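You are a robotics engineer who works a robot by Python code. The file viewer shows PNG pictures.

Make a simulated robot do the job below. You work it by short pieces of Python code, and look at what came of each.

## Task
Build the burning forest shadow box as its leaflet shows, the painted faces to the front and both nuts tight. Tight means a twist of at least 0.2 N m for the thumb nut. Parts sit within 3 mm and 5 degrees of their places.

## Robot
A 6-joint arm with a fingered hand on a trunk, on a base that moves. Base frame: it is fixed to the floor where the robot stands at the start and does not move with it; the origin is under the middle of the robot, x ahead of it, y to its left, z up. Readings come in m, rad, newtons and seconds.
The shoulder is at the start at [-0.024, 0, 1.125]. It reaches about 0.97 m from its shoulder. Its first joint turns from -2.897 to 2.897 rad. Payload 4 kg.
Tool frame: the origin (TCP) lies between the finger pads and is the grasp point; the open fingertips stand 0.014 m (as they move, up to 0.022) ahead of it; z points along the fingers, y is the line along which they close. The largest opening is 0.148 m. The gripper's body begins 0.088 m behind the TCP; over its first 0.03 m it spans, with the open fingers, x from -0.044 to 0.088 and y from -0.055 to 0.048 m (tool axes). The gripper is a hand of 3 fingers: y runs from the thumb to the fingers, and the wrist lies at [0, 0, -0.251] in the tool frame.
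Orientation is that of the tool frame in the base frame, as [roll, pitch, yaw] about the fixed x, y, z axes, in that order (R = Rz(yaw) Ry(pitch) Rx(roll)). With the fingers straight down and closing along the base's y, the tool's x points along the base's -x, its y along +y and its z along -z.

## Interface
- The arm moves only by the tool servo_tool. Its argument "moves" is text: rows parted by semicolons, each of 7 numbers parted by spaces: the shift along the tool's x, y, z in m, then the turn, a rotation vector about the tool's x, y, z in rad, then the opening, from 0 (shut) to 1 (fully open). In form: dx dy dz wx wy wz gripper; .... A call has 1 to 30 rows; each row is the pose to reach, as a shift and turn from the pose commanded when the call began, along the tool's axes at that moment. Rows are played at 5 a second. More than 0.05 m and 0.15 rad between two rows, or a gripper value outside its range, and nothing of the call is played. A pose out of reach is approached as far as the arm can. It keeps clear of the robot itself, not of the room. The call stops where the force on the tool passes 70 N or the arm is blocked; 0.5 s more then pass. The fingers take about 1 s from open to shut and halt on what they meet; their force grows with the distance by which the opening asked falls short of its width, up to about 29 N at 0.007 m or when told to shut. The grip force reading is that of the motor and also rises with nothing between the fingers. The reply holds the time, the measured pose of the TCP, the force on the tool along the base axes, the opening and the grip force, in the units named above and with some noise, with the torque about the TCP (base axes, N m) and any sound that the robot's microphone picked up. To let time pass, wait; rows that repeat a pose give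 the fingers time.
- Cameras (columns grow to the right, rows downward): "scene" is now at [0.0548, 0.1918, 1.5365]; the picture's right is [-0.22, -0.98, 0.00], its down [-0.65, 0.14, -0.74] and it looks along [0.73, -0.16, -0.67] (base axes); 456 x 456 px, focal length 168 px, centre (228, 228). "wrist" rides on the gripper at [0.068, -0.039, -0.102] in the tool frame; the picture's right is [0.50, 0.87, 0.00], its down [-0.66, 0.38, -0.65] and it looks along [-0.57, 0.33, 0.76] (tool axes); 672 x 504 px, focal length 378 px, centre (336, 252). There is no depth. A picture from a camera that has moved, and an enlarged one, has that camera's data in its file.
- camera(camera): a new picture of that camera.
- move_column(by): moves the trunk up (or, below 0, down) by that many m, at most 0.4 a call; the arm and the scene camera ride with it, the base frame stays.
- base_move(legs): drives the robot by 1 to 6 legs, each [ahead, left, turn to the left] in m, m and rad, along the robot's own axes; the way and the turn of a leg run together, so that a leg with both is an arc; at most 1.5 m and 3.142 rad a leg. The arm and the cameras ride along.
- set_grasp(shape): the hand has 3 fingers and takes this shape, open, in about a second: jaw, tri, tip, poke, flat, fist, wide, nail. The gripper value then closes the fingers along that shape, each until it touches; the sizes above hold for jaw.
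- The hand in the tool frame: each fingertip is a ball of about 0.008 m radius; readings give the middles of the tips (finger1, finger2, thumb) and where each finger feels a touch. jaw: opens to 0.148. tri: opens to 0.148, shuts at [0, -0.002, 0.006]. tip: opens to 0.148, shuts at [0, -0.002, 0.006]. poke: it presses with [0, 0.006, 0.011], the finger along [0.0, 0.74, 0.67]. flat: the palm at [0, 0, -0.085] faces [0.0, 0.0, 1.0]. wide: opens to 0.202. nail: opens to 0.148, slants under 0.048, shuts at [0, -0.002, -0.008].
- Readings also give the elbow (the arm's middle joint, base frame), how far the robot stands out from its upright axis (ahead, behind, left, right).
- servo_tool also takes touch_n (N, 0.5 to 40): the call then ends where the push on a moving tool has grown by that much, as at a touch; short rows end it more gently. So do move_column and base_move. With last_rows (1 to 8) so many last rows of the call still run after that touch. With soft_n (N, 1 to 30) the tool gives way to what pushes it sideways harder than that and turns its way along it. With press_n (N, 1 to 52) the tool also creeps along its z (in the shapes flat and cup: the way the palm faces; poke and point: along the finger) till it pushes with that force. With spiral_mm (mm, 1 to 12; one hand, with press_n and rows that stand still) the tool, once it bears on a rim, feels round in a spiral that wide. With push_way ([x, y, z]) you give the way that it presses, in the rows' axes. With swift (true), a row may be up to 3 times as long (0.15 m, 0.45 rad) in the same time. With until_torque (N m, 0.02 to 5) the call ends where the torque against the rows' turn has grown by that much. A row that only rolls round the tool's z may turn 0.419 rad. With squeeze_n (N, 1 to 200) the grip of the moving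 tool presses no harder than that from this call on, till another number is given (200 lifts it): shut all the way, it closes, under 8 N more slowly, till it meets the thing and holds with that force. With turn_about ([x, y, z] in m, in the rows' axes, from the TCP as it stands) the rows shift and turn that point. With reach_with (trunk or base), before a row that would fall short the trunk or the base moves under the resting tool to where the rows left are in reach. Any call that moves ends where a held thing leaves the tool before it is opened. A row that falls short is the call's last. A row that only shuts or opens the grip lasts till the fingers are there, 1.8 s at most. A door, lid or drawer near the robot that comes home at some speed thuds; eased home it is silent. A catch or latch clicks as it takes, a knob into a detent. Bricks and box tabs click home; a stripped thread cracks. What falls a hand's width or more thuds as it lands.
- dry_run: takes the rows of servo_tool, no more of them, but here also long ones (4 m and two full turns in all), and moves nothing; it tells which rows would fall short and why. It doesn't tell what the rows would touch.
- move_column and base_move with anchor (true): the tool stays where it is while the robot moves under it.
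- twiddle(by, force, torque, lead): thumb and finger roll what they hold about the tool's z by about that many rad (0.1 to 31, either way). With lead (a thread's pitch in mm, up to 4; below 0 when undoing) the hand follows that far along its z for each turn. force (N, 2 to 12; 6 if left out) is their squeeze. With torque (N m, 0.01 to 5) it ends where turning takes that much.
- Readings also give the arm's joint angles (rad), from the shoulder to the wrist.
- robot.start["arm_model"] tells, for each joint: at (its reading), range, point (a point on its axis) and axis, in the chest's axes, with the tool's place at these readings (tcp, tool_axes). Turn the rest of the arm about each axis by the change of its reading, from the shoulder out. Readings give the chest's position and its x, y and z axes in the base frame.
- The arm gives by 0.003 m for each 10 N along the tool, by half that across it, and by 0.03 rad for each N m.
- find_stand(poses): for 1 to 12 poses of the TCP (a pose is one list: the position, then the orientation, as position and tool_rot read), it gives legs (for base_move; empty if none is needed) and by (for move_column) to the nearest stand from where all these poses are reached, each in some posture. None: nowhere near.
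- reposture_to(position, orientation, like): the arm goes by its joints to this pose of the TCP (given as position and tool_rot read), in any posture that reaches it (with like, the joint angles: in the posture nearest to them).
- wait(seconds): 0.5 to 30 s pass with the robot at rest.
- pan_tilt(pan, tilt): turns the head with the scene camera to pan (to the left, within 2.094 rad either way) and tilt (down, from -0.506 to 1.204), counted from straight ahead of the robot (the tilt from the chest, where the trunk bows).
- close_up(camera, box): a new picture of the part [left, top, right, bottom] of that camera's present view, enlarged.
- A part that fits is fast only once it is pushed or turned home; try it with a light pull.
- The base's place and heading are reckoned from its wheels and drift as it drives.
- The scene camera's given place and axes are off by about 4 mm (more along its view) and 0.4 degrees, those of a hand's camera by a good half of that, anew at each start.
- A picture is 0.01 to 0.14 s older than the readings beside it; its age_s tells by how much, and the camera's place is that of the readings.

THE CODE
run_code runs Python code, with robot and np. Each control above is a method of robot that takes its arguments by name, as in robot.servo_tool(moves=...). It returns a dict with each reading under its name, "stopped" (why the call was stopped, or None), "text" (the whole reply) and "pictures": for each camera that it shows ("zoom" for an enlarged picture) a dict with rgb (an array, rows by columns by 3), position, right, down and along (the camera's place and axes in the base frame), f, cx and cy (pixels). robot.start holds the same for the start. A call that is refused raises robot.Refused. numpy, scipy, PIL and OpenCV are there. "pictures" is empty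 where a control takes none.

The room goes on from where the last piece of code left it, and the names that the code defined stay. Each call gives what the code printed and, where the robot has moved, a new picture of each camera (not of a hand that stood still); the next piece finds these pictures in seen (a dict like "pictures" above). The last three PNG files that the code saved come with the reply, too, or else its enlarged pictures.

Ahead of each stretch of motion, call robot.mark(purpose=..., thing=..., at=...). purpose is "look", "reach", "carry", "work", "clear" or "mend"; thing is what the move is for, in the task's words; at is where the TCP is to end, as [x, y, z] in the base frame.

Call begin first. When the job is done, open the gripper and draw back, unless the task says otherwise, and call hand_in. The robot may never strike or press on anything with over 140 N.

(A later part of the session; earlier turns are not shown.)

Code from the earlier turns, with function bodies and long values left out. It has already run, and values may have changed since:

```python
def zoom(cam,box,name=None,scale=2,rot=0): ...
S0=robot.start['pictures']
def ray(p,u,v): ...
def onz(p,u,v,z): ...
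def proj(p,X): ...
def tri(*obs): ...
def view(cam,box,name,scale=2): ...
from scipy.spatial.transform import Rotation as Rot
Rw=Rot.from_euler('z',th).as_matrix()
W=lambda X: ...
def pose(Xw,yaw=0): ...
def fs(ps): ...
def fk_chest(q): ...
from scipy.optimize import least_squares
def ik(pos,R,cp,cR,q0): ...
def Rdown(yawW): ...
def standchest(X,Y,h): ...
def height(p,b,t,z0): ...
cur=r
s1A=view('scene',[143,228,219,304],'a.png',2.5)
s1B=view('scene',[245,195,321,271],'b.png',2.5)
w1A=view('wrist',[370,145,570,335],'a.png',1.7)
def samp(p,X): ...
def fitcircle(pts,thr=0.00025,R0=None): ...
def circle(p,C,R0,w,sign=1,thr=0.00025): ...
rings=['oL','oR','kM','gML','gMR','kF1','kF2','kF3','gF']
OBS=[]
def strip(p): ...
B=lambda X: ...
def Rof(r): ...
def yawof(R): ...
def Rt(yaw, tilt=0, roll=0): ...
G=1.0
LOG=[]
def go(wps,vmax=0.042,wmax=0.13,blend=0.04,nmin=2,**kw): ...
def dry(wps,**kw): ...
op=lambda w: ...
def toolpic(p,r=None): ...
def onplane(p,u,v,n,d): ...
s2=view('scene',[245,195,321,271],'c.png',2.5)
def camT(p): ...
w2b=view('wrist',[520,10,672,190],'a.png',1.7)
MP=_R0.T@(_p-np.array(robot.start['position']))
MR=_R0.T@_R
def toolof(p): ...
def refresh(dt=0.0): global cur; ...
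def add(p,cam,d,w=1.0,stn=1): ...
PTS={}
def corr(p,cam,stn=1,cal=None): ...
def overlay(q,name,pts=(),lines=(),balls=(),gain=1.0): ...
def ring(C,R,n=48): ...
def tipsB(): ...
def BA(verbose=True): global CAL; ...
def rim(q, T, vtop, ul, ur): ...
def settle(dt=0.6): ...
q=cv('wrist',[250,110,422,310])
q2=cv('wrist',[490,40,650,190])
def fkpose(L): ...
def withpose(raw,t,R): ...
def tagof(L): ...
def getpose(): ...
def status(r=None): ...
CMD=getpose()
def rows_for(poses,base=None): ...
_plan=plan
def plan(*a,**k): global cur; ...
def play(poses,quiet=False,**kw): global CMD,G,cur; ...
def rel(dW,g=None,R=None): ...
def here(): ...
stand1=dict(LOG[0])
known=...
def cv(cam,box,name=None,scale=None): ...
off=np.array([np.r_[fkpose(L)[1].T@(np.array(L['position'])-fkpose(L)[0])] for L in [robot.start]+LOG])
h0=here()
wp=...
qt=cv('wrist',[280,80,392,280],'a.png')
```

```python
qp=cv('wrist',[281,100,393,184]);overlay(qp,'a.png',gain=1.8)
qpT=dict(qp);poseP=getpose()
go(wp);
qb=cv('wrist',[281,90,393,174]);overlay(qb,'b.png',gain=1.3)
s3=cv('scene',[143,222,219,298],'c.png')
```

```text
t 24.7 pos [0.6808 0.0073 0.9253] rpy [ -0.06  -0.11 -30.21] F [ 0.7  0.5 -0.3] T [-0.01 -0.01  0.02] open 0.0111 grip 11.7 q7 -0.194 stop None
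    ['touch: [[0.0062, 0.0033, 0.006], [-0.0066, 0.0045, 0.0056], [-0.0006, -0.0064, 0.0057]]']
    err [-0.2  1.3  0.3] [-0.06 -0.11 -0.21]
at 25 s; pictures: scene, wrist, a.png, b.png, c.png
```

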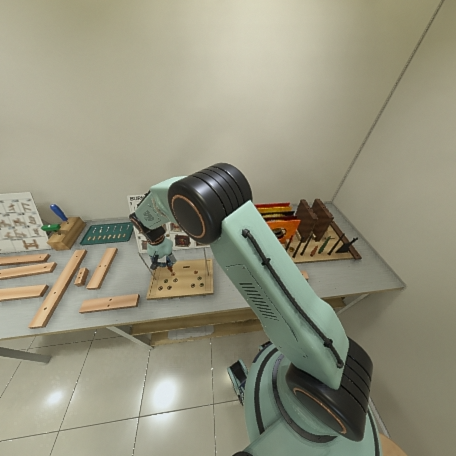

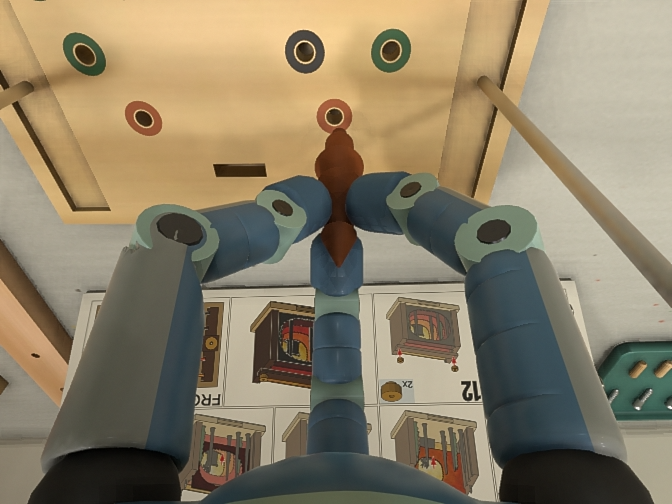

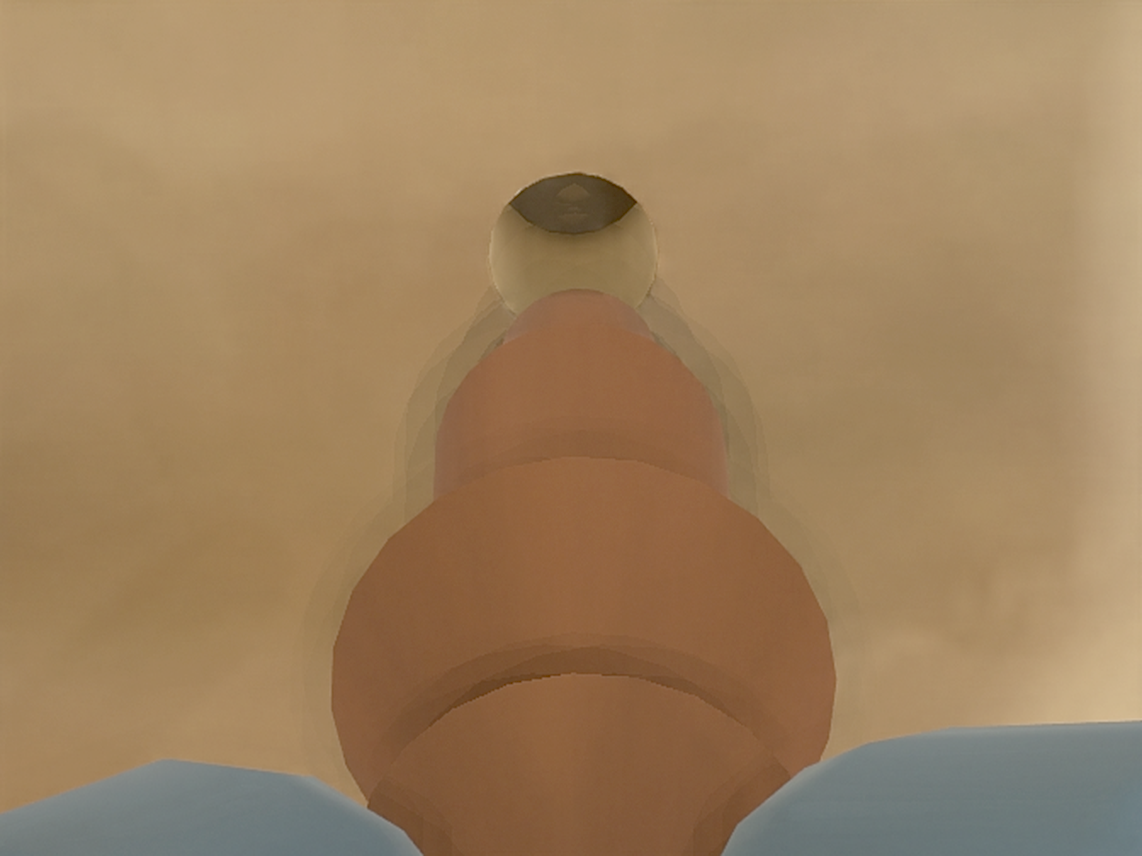

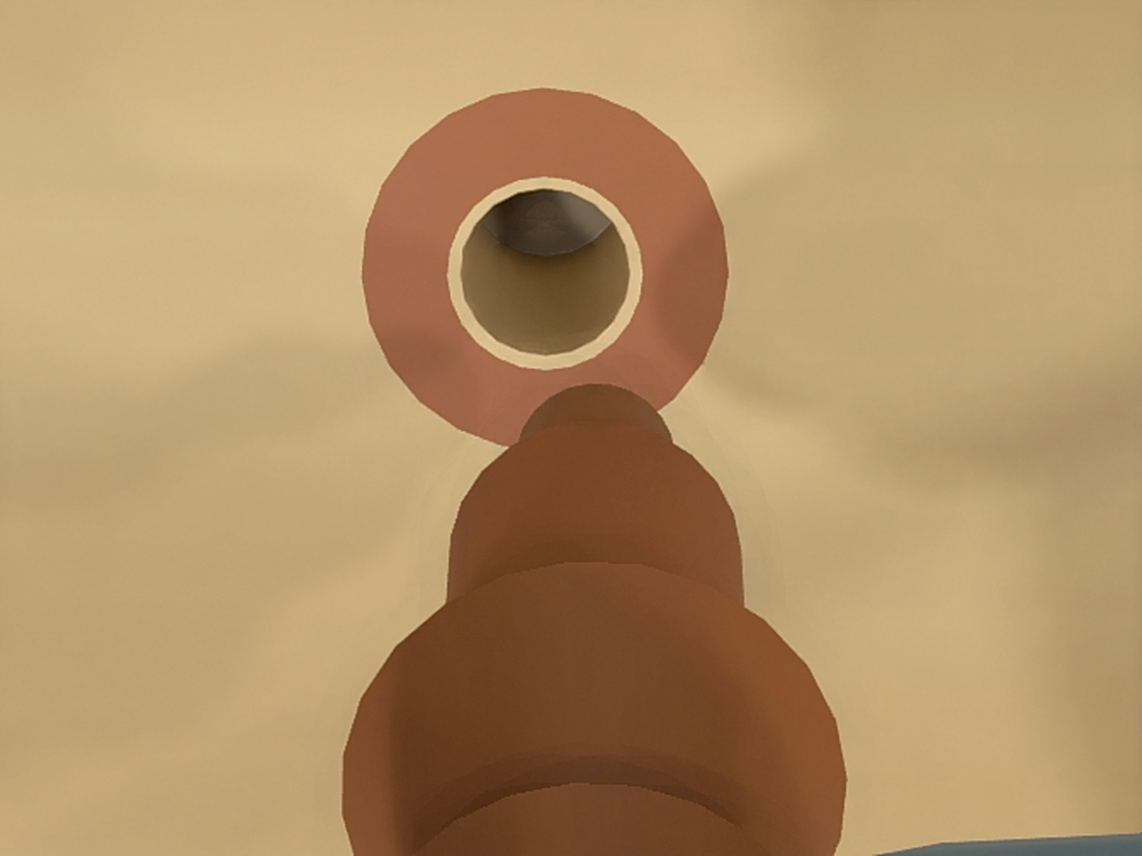

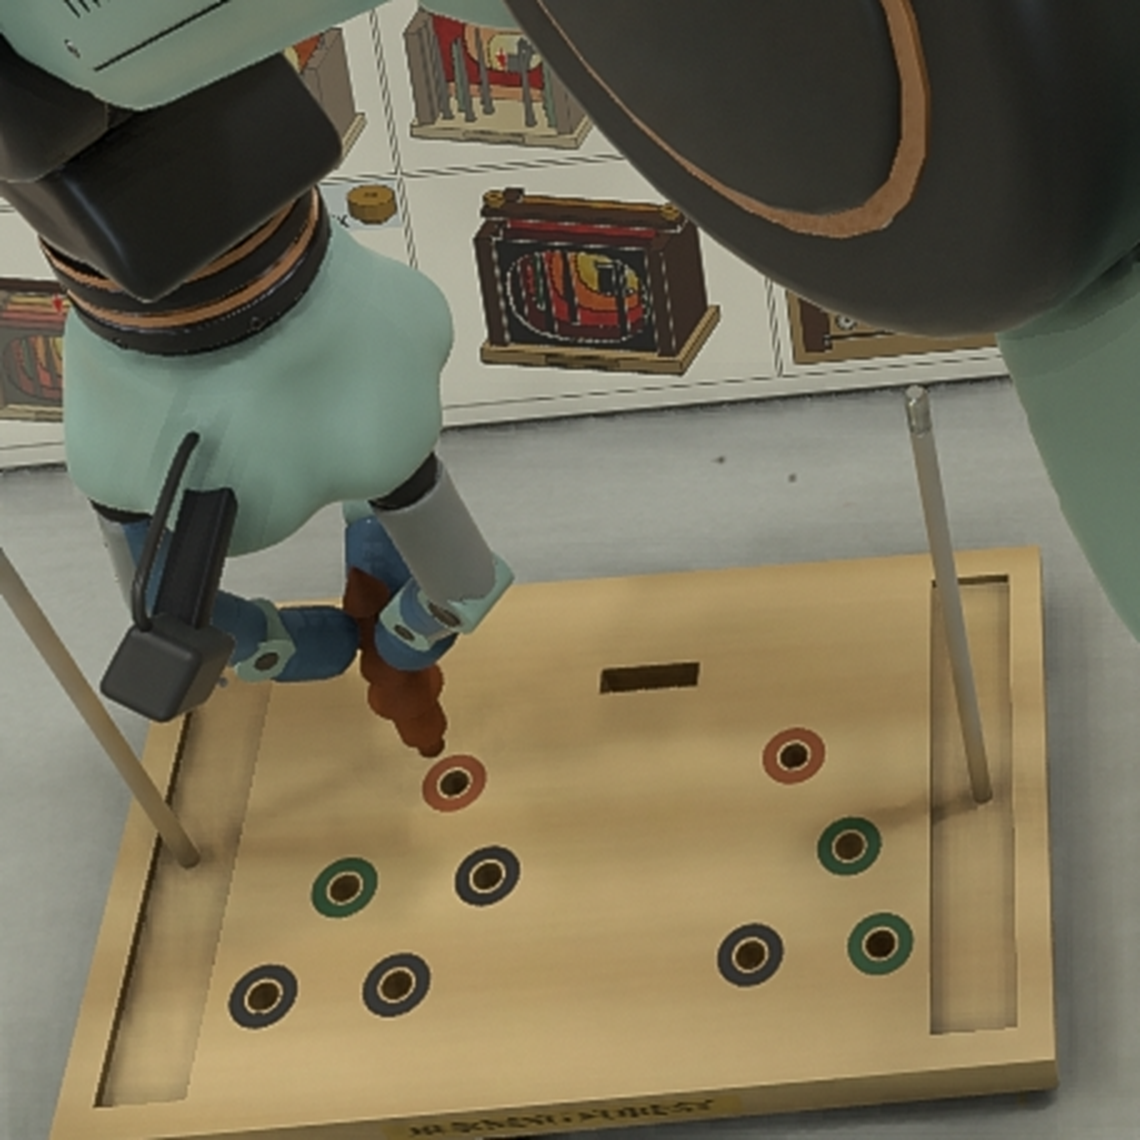

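```python
def basepic():
    p=robot.camera(camera='wrist')['pictures']['wrist'];raw=withpose(p,*getpose());q=corr(raw,'w');q['raw']=strip(raw);return q
def boxat(q0,X,half):
    u,v=proj(q0,X);Wd,Hd=2*q0['cx'],2*q0['cy'];a=Hd/Wd
    l=int(np.clip(u-half,0,Wd-2*half));t=int(np.clip(v-half*a,0,Hd-2*half*a))
    return [l,t,int(l+2*half),int(t+2*half*a)]
def ringobs(names=None,addobs=False,minfr=0.55):
    q0=basepic();out=[]
    for k in names or rings:
        if (PTS[k]-q0['position'])@q0['along']<0.03: continue
        u,v=proj(q0,PTS[k])
        if not(5<u<667 and 5<v<499): continue
        q=cv('wrist',boxat(q0,PTS[k],56),scale=1)
        C,R,fr=circle(q,PTS[k],0.00965,0.0025,thr=0.0002)
        if C is None or fr<minfr or abs(R-0.00965)>0.0004: continue
        out.append((k,q,proj(q,C),C,R,fr))
        if addobs: OBS.append(('w',1,q['raw'],k,*proj(q,C),0.5))
    return out
def pnp(obs,verbose=True):
    # correction of the camera pose (camera axes) so that known points fit; obs: (X, pic, uv)
    def f(x):
        res=[(proj(corr(q,'d',1,{'d':x}),X)-uv)*np.linalg.norm(X-q['position'])/q['f']/0.00006 for X,q,uv in obs]
        return np.concatenate(res+[x[:3]/0.0007,x[3:]/0.0012])
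    s=least_squares(f,np.zeros(6),x_scale=0.001)
    if verbose: print('pnp',len(obs),(s.x*1000).round(2),'rms mm',round(np.sqrt((s.fun[:-6]**2).mean())*0.06,3) if obs else None)
    return s.x
fix=lambda q,x:corr(q,'d',1,{'d':x})
ro=ringobs(addobs=True)
for k,q,uv,C,R,fr in ro: print(k,(W(C-PTS[k])*1000).round(2),round(R,5),round(fr,2))
add(qp['raw'],'w',dict(o1h=(573,255)),0.3);add(s3['raw'],'s',dict(),0.3);add(s2 if 0 else dict(s1B,**{k:s1A[k] for k in('position','right','down','along')}),'s',dict(o1h=(456,953)),0.3)
BA()
```

```text
oL [-1.95 -1.23  0.  ] 0.00975 0.89
oR [-2.02 -1.27  0.  ] 0.00976 1.0
kM [-1.95 -1.19  0.  ] 0.00975 1.0
gML [-1.91 -1.2   0.  ] 0.00975 1.0
gMR [-2.05 -1.2   0.  ] 0.00975 1.0
s 0 {'o1t': (-1.4, 1.7), 'k3t': (0.2, -1.7), 'trayFL': (2.1, 0.3)}
rms 0.568784212943242 pose dev [0.2922 0.2706 0.1989 1.0475 0.188  0.2516]
s [-0.2513  2.5952 -6.1051 -3.1526  1.7216 -0.4157] +- [0.9 1.9 1.8 1.3 0.9 0.6]
w [-1.094  -1.6747 -2.9076 -4.8072  3.5645 -1.1987] +- [0.6 1.5 1.8 0.8 0.7 0.6]
st [-1.2311  3.476   0.7855  0.0023 -0.2371 12.9142] +- [0.9 0.7 0.6 0.7 0.8 0.6]
g1t [ 0.7284 -0.3982  0.9512]
g2t [ 0.7381 -0.4435  0.9542]
gF [ 0.6156 -0.1264  0.8248]
gML [0.6462 0.0338 0.8248]
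gMR [ 0.6475 -0.1162  0.8248]
k1t [ 0.7417 -0.5389  0.9744]
k2t [ 0.729  -0.5851  0.9761]
k3t [ 0.7417 -0.6318  0.9758]
kF1 [0.614  0.0515 0.8248]
kF2 [0.6144 0.0135 0.8248]
kF3 [ 0.6153 -0.0884  0.8248]
kM [ 0.6466 -0.0082  0.8248]
nut1 [ 0.7677 -0.5871  0.8352]
o1h [ 0.7287 -0.492   0.8178]
o1t [ 0.7291 -0.4923  0.9022]
o2t [ 0.7313 -0.68    0.9019]
oL [0.6784 0.0061 0.8248]
oR [ 0.6793 -0.0979  0.8248]
rodRt [ 0.664  -0.1559  1.0245]
strip1 [ 0.7236 -0.2778  0.8186]
trayFL [ 0.6984 -0.3739  0.816 ]
trayFLb [ 0.6984 -0.3738  0.7986]
at 25 s; pictures: 104_zoom.png, 105_zoom.png, 106_zoom.png
```

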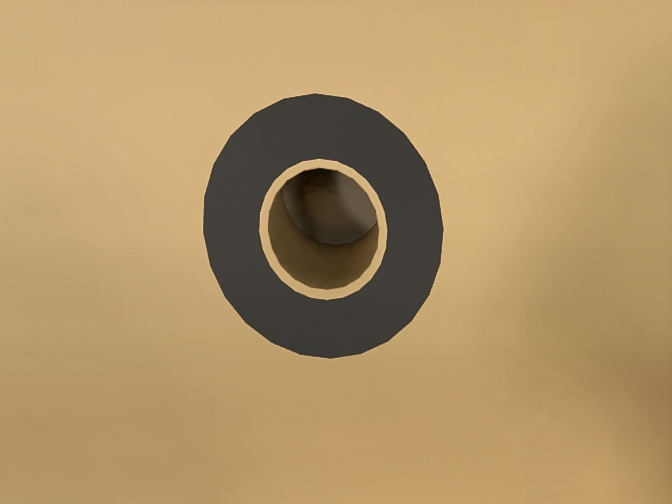

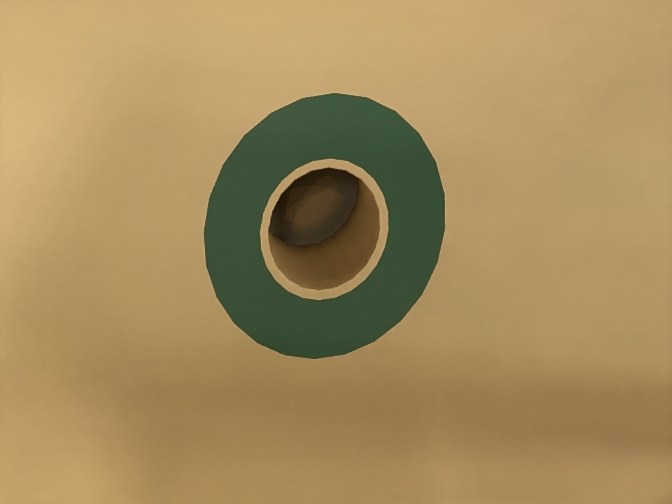

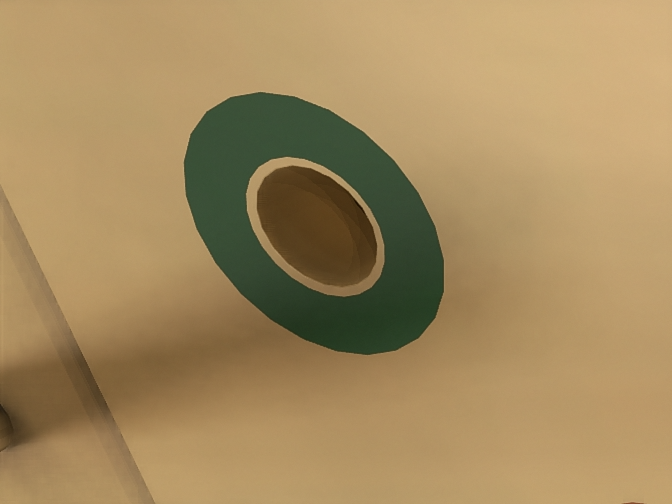

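```python
def recorr(q,cam='w'):
    z=corr(dict(q['raw'],rgb=q.get('rgb')),cam);z['raw']=q['raw'];return z
def rimfit(q,r_,z,vtop,uc,X0):
    def f(x):
        uv=proj(q,ring([x[0],x[1],z],r_,400));return [uv[:,1].min()-vtop,(uv[:,0].max()+uv[:,0].min())/2-uc]
    x=least_squares(f,np.array(X0)[:2],x_scale=.001).x;uv=proj(q,ring([x[0],x[1],z],r_,400))
    return np.array([x[0],x[1],z]),uv[:,0].max()-uv[:,0].min()
qp=recorr(qp);qt=recorr(qt);qb=recorr(qb)
ZT=0.816
H=onz(qp,573,255,ZT);print('tray hole',W(H),'dia',rimfit(qp,0.0044,ZT,172,573.5,H)[1],169)
# hole bottom: lower outline at v=234
print('depth',[(d,proj(qp,ring(H-[0,0,d],0.0044))[:,1].max().round(1)) for d in (0.012,0.014,0.016,0.018,0.02)])
lift=poseP[0][2]-fkpose(LOG[2])[0][2];print('lift',lift)
C,wd=rimfit(qp,0.0065,ZT+lift,326,581,H);print('trunk rim',W(C),wd)
C2,wd=rimfit(qp,0.0108,ZT+lift+0.0237,457,584,H);print('cone rim',W(C2),wd,503)
tip=onz(qt,585,789,0.9022+lift);print('tip',W(tip),'tcp',W(poseP[0]))
for Lp in (0.010,0.012,0.014,0.016):
    print(Lp,[(r_,round(proj(qp,ring(C-[0,0,Lp],r_))[:,1].min(),1)) for r_ in (0.0025,0.003,0.0035,0.004)])
x=pnp([(PTS[k],recorr(q),uv) for k,q,uv,*_ in ro]);qf=fix(qb,x)
zr=ZT+getpose()[0][2]-fkpose(LOG[2])[0][2]
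C,wd=rimfit(qf,0.0065,zr,421,595.5,PTS['oL']);print('rim now',W(C),wd,'to hole',W(PTS['oL']-C)*1000)
print('depth',[(d,proj(qf,ring(PTS['oL']-[0,0,d],0.0044))[:,1].max().round(1)) for d in (0.012,0.014,0.016,0.018,0.02)],255)
qq=fix(cv('wrist',[281,200,393,284]),x);overlay(qq,'a.png',gain=1.6)
```

```text
tray hole [ 0.7293 -0.492   0.816 ] dia 165.29419275572792 169
depth [(0.012, np.float64(244.8)), (0.014, np.float64(230.6)), (0.016, np.float64(216.6)), (0.018, np.float64(202.8)), (0.02, np.float64(189.2))]
lift 0.025550748949177637
trunk rim [ 0.7286 -0.4917  0.8416] 270.07436888178773
cone rim [ 0.7283 -0.4917  0.8653] 497.4728686190516 503
tip [ 0.7285 -0.4917  0.9278] tcp [ 0.7284 -0.4923  0.9137]
0.01 [(0.0025, np.float64(319.2)), (0.003, np.float64(309.5)), (0.0035, np.float64(299.8)), (0.004, np.float64(290.1))]
0.012 [(0.0025, np.float64(302.6)), (0.003, np.float64(292.9)), (0.0035, np.float64(283.2)), (0.004, np.float64(273.5))]
0.014 [(0.0025, np.float64(286.1)), (0.003, np.float64(276.5)), (0.0035, np.float64(266.9)), (0.004, np.float64(257.2))]
0.016 [(0.0025, np.float64(270.0)), (0.003, np.float64(260.4)), (0.0035, np.float64(250.8)), (0.004, np.float64(241.2))]
pnp 5 [ 0.02  0.05 -0.    0.01  0.28 -0.36] rms mm 0.005
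rim now [0.6807 0.0086 0.8532] 270.3656429365881 to hole [ -2.2789  -2.5149 -28.3722]
depth [(0.012, np.float64(269.4)), (0.014, np.float64(255.7)), (0.016, np.float64(242.2)), (0.018, np.float64(228.9)), (0.02, np.float64(215.8))] 255
at 25 s; pictures: a.png
```

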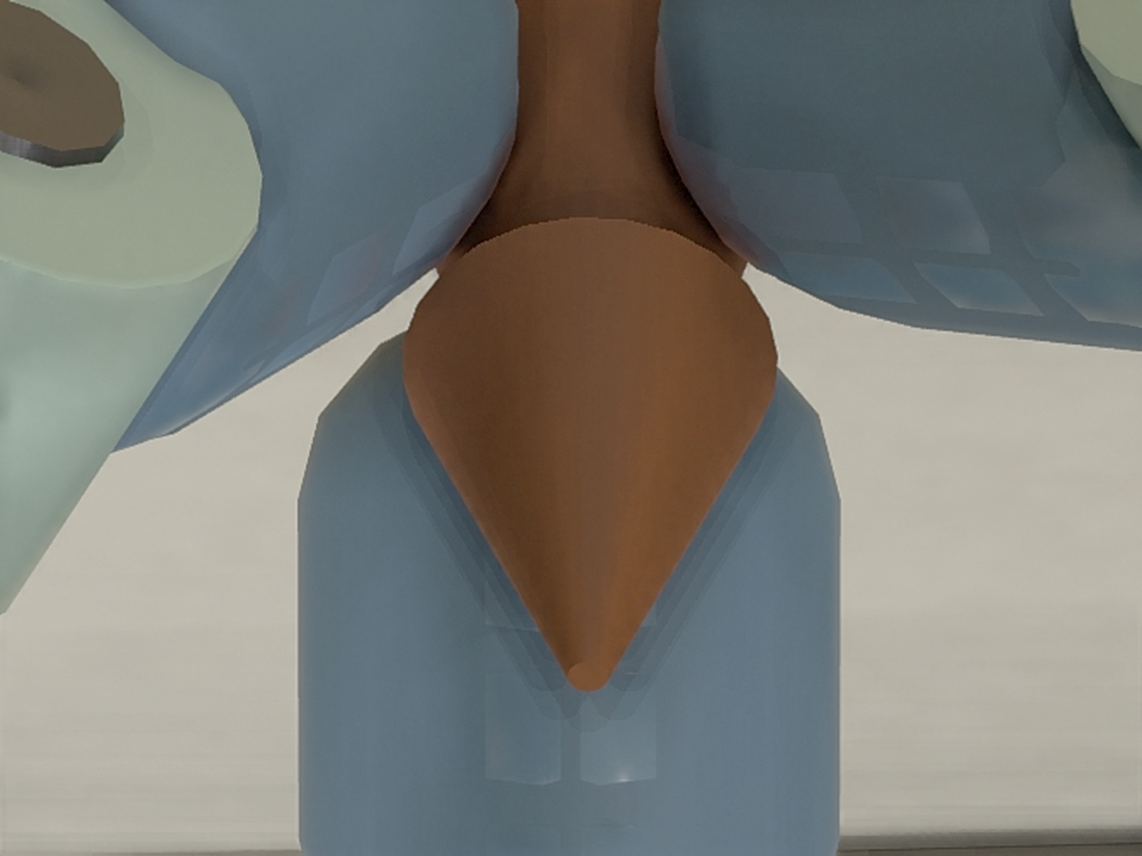

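```python
C,wd=rimfit(qf,0.007,zr,421,595.5,PTS['oL']);tip=onz(qq,588,677,zr+0.9022-ZT)
print('rim',W(C),wd,'tip',W(tip),'tcp',here())
ax=(C-tip)/np.linalg.norm(C-tip);peg=C+ax*0.012;d=W(PTS['oL']-peg);print(W(ax),d*1000)
tgt=W(CMD[0])+[d[0],d[1],d[2]+0.002]
go([(tgt,CMD[1],None)],vmax=0.008)
ro=ringobs();x=pnp([(PTS[k],q,uv) for k,q,uv,*_ in ro])
qf=fix(cv('wrist',[281,90,393,174]),x);overlay(qf,'b.png',gain=1.4,lines=[ring(PTS['oL'],0.0045)])
```

```text
rim [0.6812 0.0086 0.8532] 290.6572881723764 tip [0.6819 0.0078 0.9394] tcp [0.6808 0.0073 0.9253]
[-0.0074  0.0087 -0.9999] [ -2.6895  -2.6211 -16.373 ]
t 25.7 pos [0.6771 0.0039 0.9112] rpy [  0.01  -0.11 -30.06] F [-0.4  0.1  0.2] T [0.01 0.01 0.03] open 0.0111 grip 11.9 q7 -0.194 stop None
    ['touch: [[0.0064, 0.0043, 0.006], [-0.0066, 0.0049, 0.0056], [-0.0014, -0.0069, 0.0065]]']
    err [-1.2  0.5  0.6] [ 0.01 -0.11 -0.06]
pnp 5 [-0.29  0.49  0.42 -0.23 -0.89  1.26] rms mm 0.012
at 26 s; pictures: scene, wrist, b.png
```

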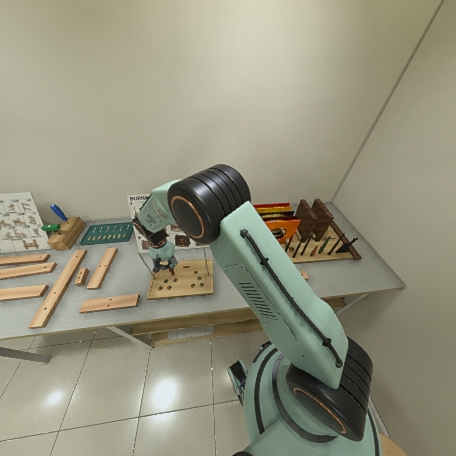

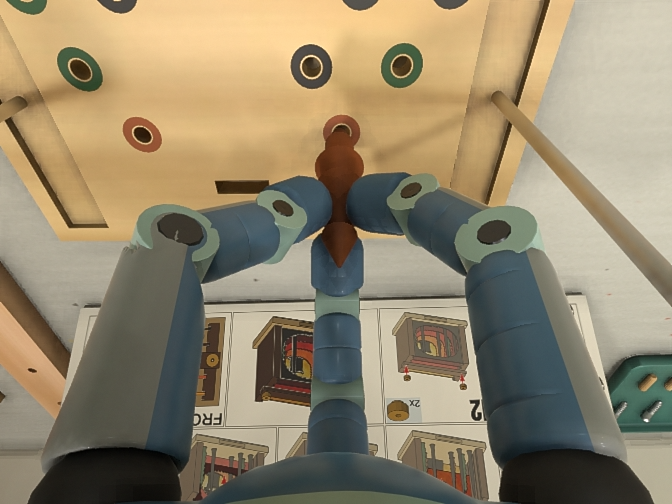

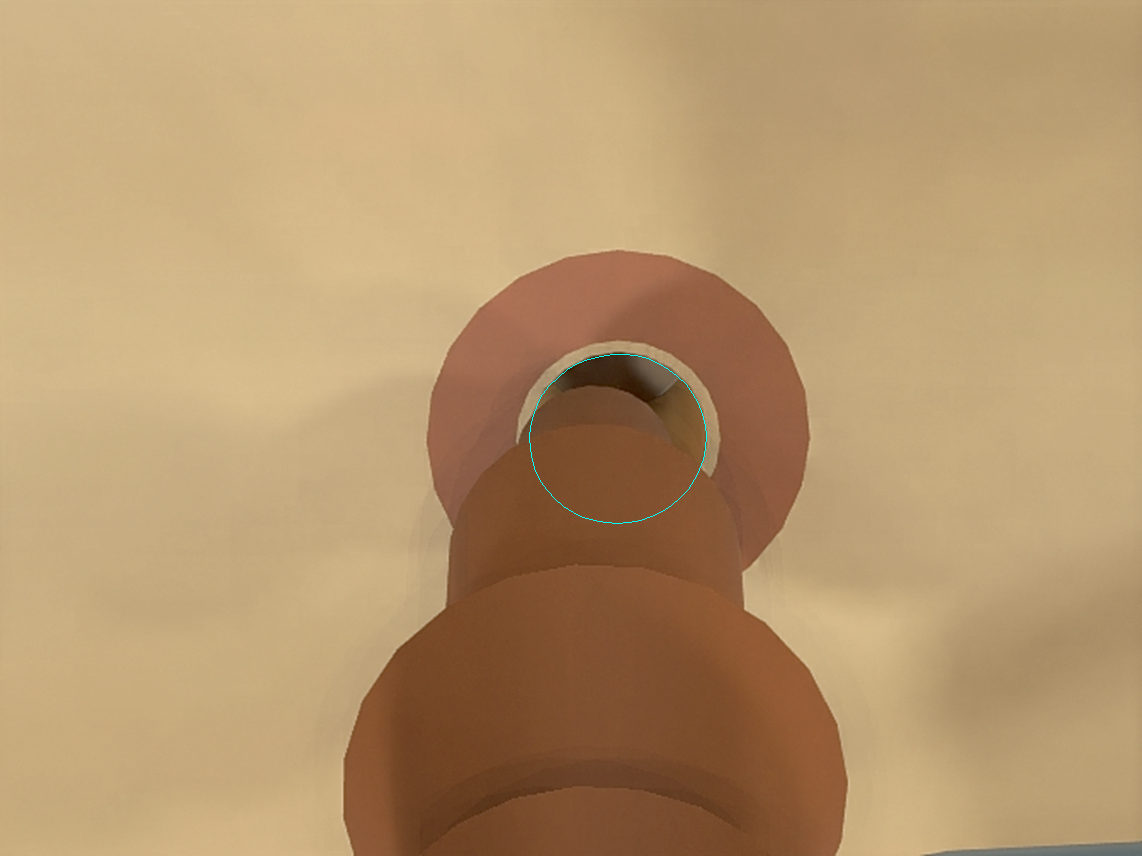

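```python
def truepose(x):
    # tool pose after the camera correction x
    t,R=getpose();raw=withpose({'f':1,'cx':0,'cy':0},t,R);c0=corr(raw,'w');c1=fix(c0,x)
    p0,R0=camT(c0);p1,R1=camT(c1);D=R1@R0.T
    return p1+D@(t-p0),D@R
t,R=truepose(x);print(W(t),yawof(R))
zr=t[2]-0.0721
C,wd=rimfit(qf,0.007,zr,424,596,PTS['oL']);peg=C+ax*0.012;d=W(PTS['oL']-peg);print(W(C),d*1000)
tgt=W(CMD[0])+[d[0]*0.7,d[1]*0.7,0]
go([(tgt+[0,0,-0.001],None,None),(tgt+[0,0,d[2]-0.015],CMD[1],None)],vmax=0.003,blend=0.0005,touch_n=5)
ro=ringobs();x=pnp([(PTS[k],q,uv) for k,q,uv,*_ in ro]);print(W(truepose(x)[0]))
qf=fix(cv('wrist',[281,90,393,174]),x);overlay(qf,'b.png',gain=1.4,lines=[ring(PTS['oL'],0.007)])
```

```text
[0.6777 0.0035 0.9112] [  0.0226  -0.1122 -30.1526]
[0.6783 0.0048 0.8391] [ 0.2119  1.1423 -2.3294]
t 27.8 pos [0.6771 0.0047 0.8949] rpy [  0.06  -0.19 -30.15] F [0.2 0.7 2.8] T [-0.01 -0.04 -0.01] open 0.0111 grip 11.9 q7 -0.188 stop None
    ['touch: [[0.0057, 0.0049, 0.0054], [-0.0078, 0.0045, 0.0058], [-0.0011, -0.0061, 0.0061]]']
    err [-1.4  0.5  1.6] [ 0.06 -0.19 -0.15]
pnp 5 [ 0.07 -0.04  0.05  0.02  0.16  0.41] rms mm 0.01
[0.6771 0.0048 0.8948]
at 28 s; pictures: scene, wrist, b.png
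```

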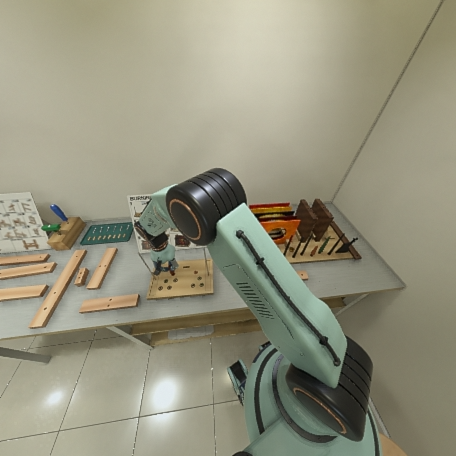

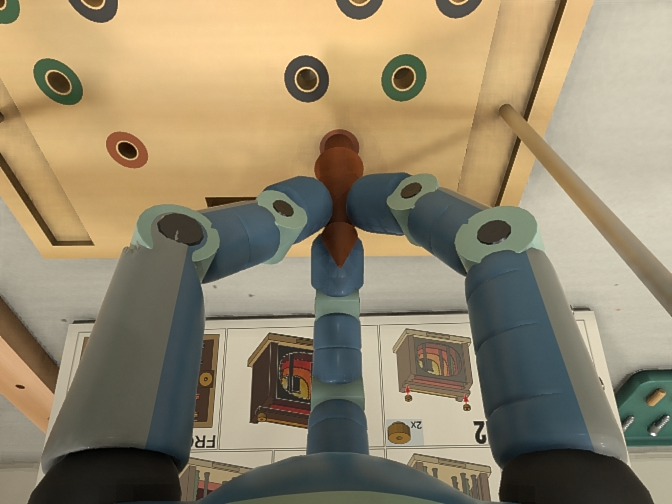

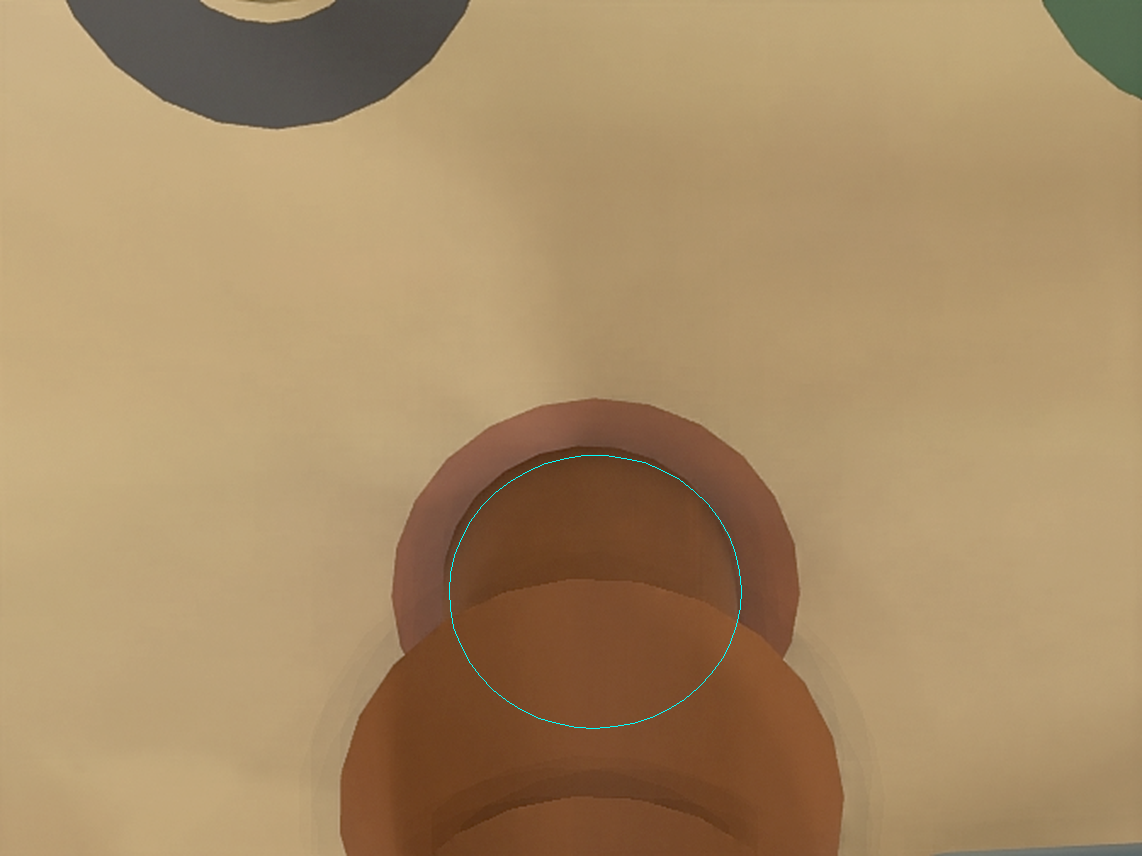

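```python
robot.mark(purpose='clear',thing='first brown tree',at=list(B([0.68,0.006,1.0])))
play([rel([0,0,0.0015],op(0.028))],quiet=True)
T=W(PTS['o2t']);h0=W(CMD[0])
robot.mark(purpose='reach',thing='second brown tree',at=list(B([T[0],T[1],0.888])))
go([([h0[0],h0[1],1.0],Rt(-30),None),([0.71,-0.09,1.06],None,None),([T[0],-0.6,1.04],None,None),([T[0],T[1],1.0],None,None),([T[0],T[1],0.93],Rt(-30),None),([T[0],T[1],0.888],Rt(-30),None)],blend=[0.04,0.04,0.04,0.02,0.01])
def showtree(T,name='a.png'):
    q=cv('wrist',[250,110,422,310]);overlay(q,name,pts=[T],gain=1.5);return q
q=showtree(PTS['o2t']);s3=cv('scene',[143,222,219,298],'b.png')
```

```text
t 33.8 pos [ 0.7295 -0.6785  0.8866] rpy [  0.    -0.02 -30.06] F [-0.3 -0.1  0.1] T [-0.01  0.    0.01] open 0.0303 grip 0.0 q7 -1.733 stop None
    err [-1.8  1.6 -1.4] [ 0.   -0.02 -0.06]
at 34 s; pictures: scene, wrist, a.png, b.png
```

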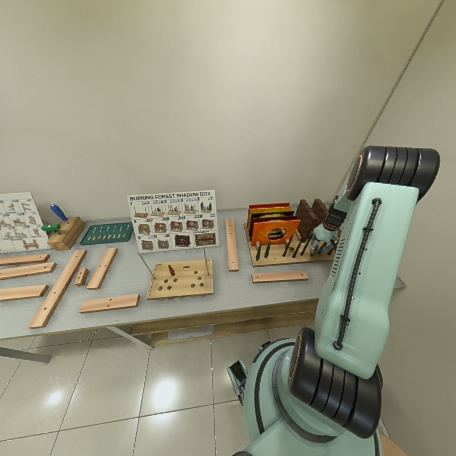

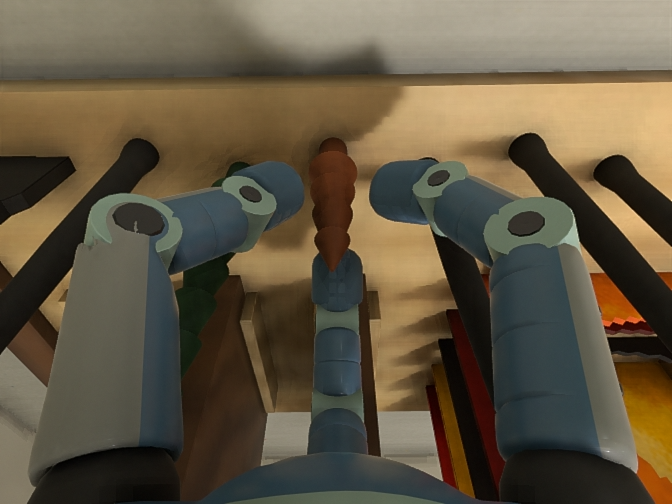

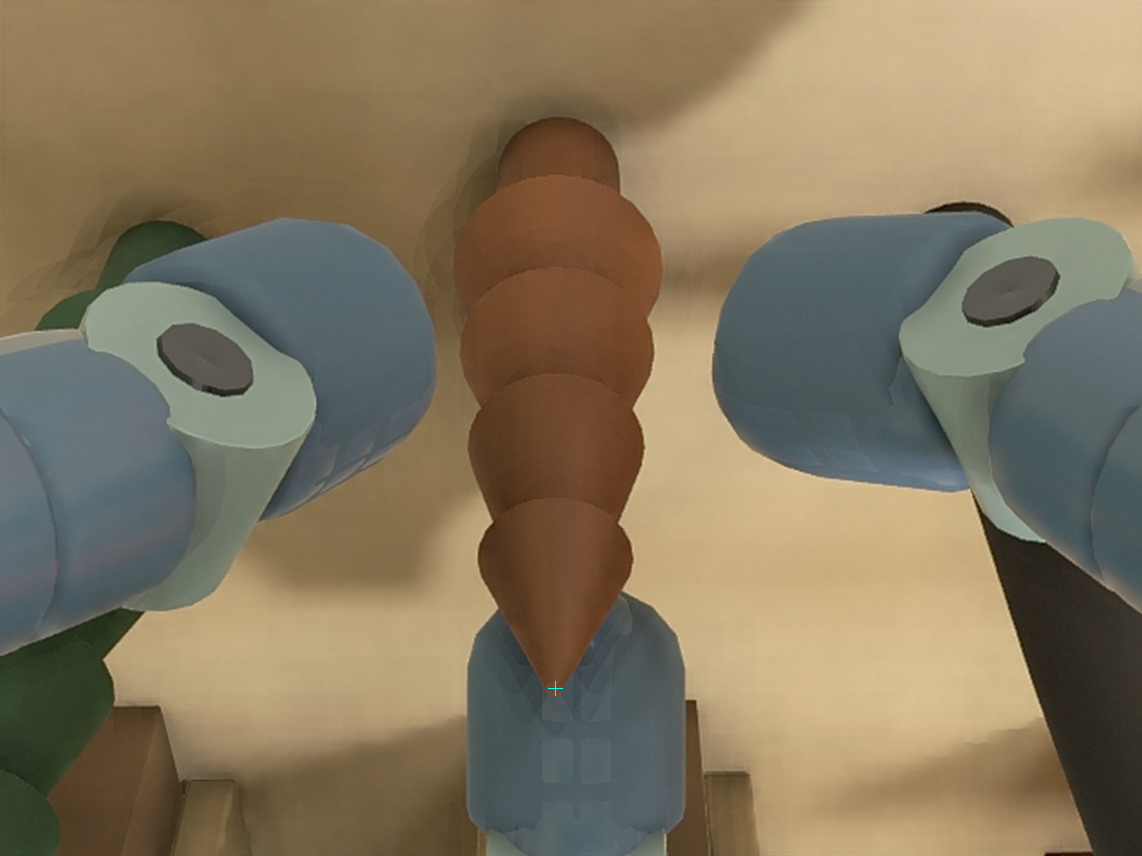

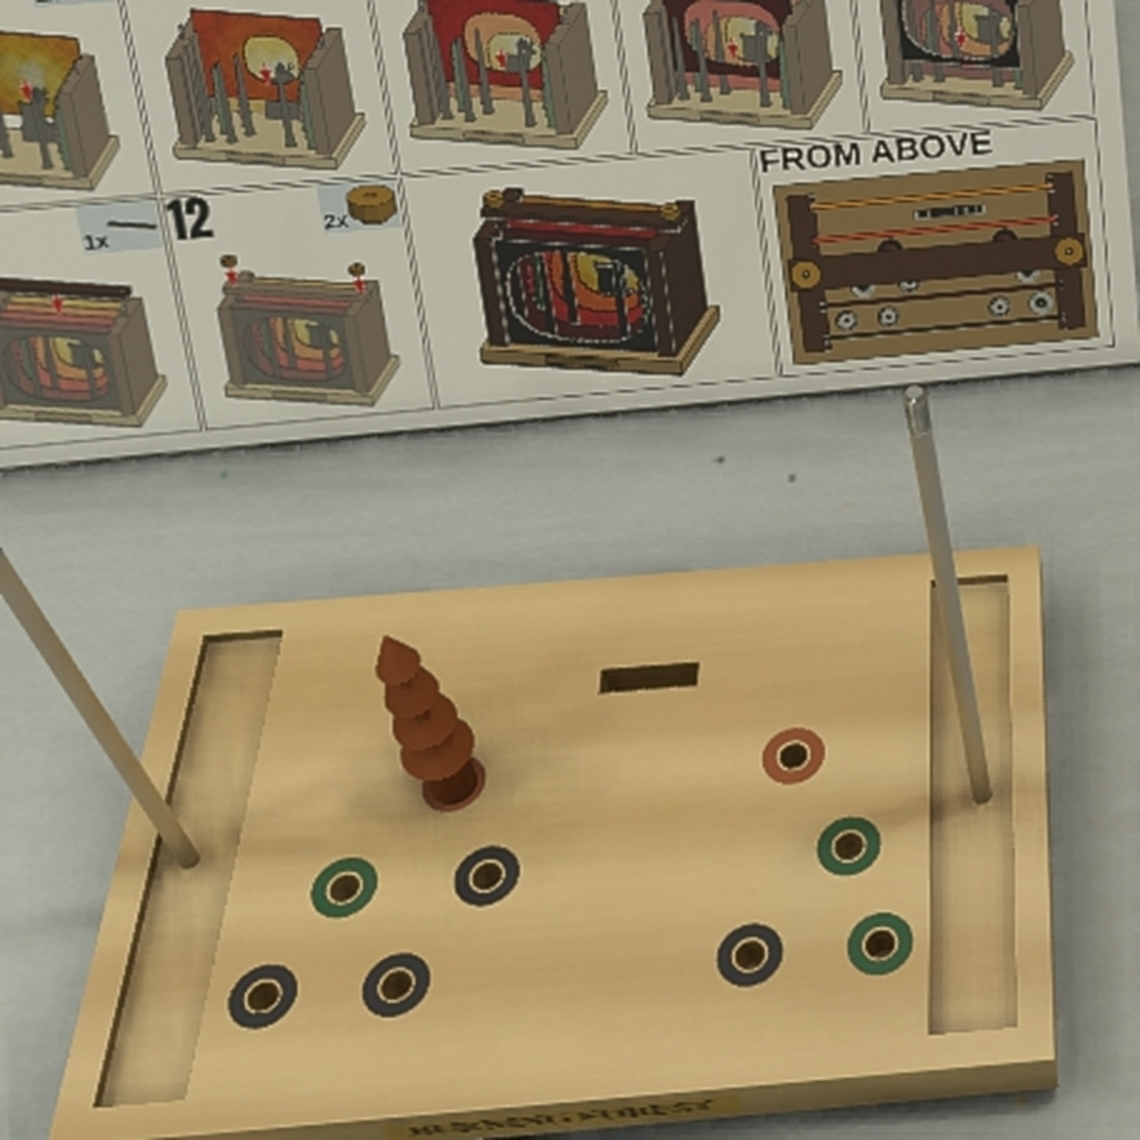

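```python
def sync(k=0.6):
    global CMD
    t,R=getpose();CMD=(CMD[0]+k*(t-CMD[0]),Rot.from_rotvec(k*Rot.from_matrix(R@CMD[1].T).as_rotvec()).as_matrix()@CMD[1])
tp=corr(withpose(dict(f=378.,cx=336.,cy=252.),np.zeros(3),np.eye(3)),'w')
FG=[]
for rt,m,d_ in [(0.012,(178,228),(281,207)),(0.0246,(128,216),(240,188)),(0.081,(52,210),(69,116))]:
    a=onplane(tp,*m,[1,0,0],0.0085);b=onplane(tp,*d_,[1,0,0],0.0085);FG.append([rt,-a[1],a[2],-b[1],b[2]]);print(rt,a,b,np.linalg.norm(a-b))
FG=np.array(FG)
def handpts(opening):
    # spheres (tool frame): x,y,z,radius
    rt=opening/2+0.008;m=[np.interp(rt,FG[:,0],FG[:,i]) for i in range(1,5)]
    if rt<0.012: m[0]-=0.4*(0.012-rt);m[2]-=0.85*(0.012-rt)
    tipc=np.array([m[2],m[3]])+(np.array([m[2]-m[0],m[3]-m[1]])/np.hypot(m[2]-m[0],m[3]-m[1]))*0.0
    chain=[(0.037,-0.09,0.010),(m[0],m[1],0.0108),(m[2],m[3],0.0098),(rt+0.0035,0.007,0.0097)]
    S=[]
    for an in np.radians([-90,30,150]):
        for a,b in zip(chain[:-1],chain[1:]):
            for t in np.linspace(0,1,12):
                r_,z,rad=np.array(a)*(1-t)+np.array(b)*t;S.append([r_*np.cos(an),r_*np.sin(an),z,rad])
    for z in np.arange(-0.095,-0.26,-0.012):
        for an in np.linspace(0,2*np.pi,24,endpoint=False): S.append([0.039*np.cos(an),0.039*np.sin(an),z,0.01])
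    for an in np.linspace(0,2*np.pi,12,endpoint=False): S.append([0.02*np.cos(an),0.02*np.sin(an),-0.095,0.01])
    S.append([0,0,-0.095,0.01])
    for t in np.linspace(0,1,6): S.append([*(np.array([0.035,-0.02,-0.115])*(1-t)+np.array([0.075,-0.043,-0.11])*t),0.01+0.013*t*t])
    return np.array(S)
def clearance(posW,R,opening,posts):
    S=handpts(opening);X=(Rw.T@(R@S[:,:3].T)).T+np.array(posW);out={}
    for k,(x,y,top,rtop,slope) in posts.items():
        dh=np.hypot(X[:,0]-x,X[:,1]-y);rad=rtop+slope*np.clip(top-X[:,2],0,0.15)
        dz=np.clip(X[:,2]-top,0,None);out[k]=(np.hypot(np.clip(dh-rad,0,None),dz)-S[:,3]).min()
    return out
def scan(posW,opening,posts,yaws=range(-150,61,10)):
    for y in yaws:
        c={}
        for dz in (0,0.02,0.04,0.06):
            for k,v in clearance(np.array(posW)+[0,0,dz],Rt(y),opening,posts).items(): c[k]=min(v,c.get(k,1))
        k=min(c,key=c.get);print('%d:%s %.0f'%(y,k,c[k]*1000),end=' | ')
    print()
rodR=W(PTS['rodRt']);rodL=rodR+np.array([-0.002,0.2405,0])
POSTS={'rodR':(rodR[0],rodR[1],1.0245,0.003,0),'rodL':(rodL[0],rodL[1],1.0245,0.003,0)}
scan([*W(PTS['oR'])[:2],0.895],0.026,POSTS)
add(q['raw'],'w',dict(o2t=(555,689)),0.3)
sync(1.0);T=W(PTS['o2t']);d=T-[0.0005,0.0005,0]-W(CMD[0]);d[2]=0.888-CMD[0][2];print(d*1000);d*=0.8
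play([rel(d,op(0.02)),rel(d,0)]);zgrip=here()[2]
q=showtree(PTS['o2t'])
```

```text
0.012 [ 0.0085 -0.0463 -0.0351] [ 0.0085 -0.024  -0.0104] 0.03324257005658516
0.0246 [ 0.0085 -0.0561 -0.0373] [ 0.0085 -0.0367 -0.0103] 0.033310557053053955
0.081 [ 0.0085 -0.0675 -0.0433] [ 0.0085 -0.0794 -0.0126] 0.03295469431230971
-150:rodR 3 | -140:rodR -5 | -130:rodR -6 | -120:rodR 2 | -110:rodR 8 | -100:rodR 8 | -90:rodR 8 | -80:rodR 8 | -70:rodR 8 | -60:rodR 8 | -50:rodR 8 | -40:rodR 8 | -30:rodR 3 | -20:rodR -5 | -10:rodR -6 | 0:rodR 2 | 10:rodR 8 | 20:rodR 8 | 30:rodR 1 | 40:rodR -9 | 50:rodR -10 | 60:rodR 0 | 
[ 1.3133 -2.0646  1.4252]
t 35.4 pos [ 0.7306 -0.6799  0.8893] rpy [  0.04  -0.09 -30.12] F [-0.7 -0.7 -1.2] T [-0.02  0.01  0.  ] open 0.0134 grip 11.5 q7 -1.733 stop None
    ['touch: [[0.0063, 0.0019, 0.0053], [-0.006, 0.0029, 0.0064], [0.0001, -0.008, 0.0048]]']
    err [0.  0.2 1.5] [ 0.04 -0.07 -0.07]
at 35 s; pictures: scene, wrist, a.png
```

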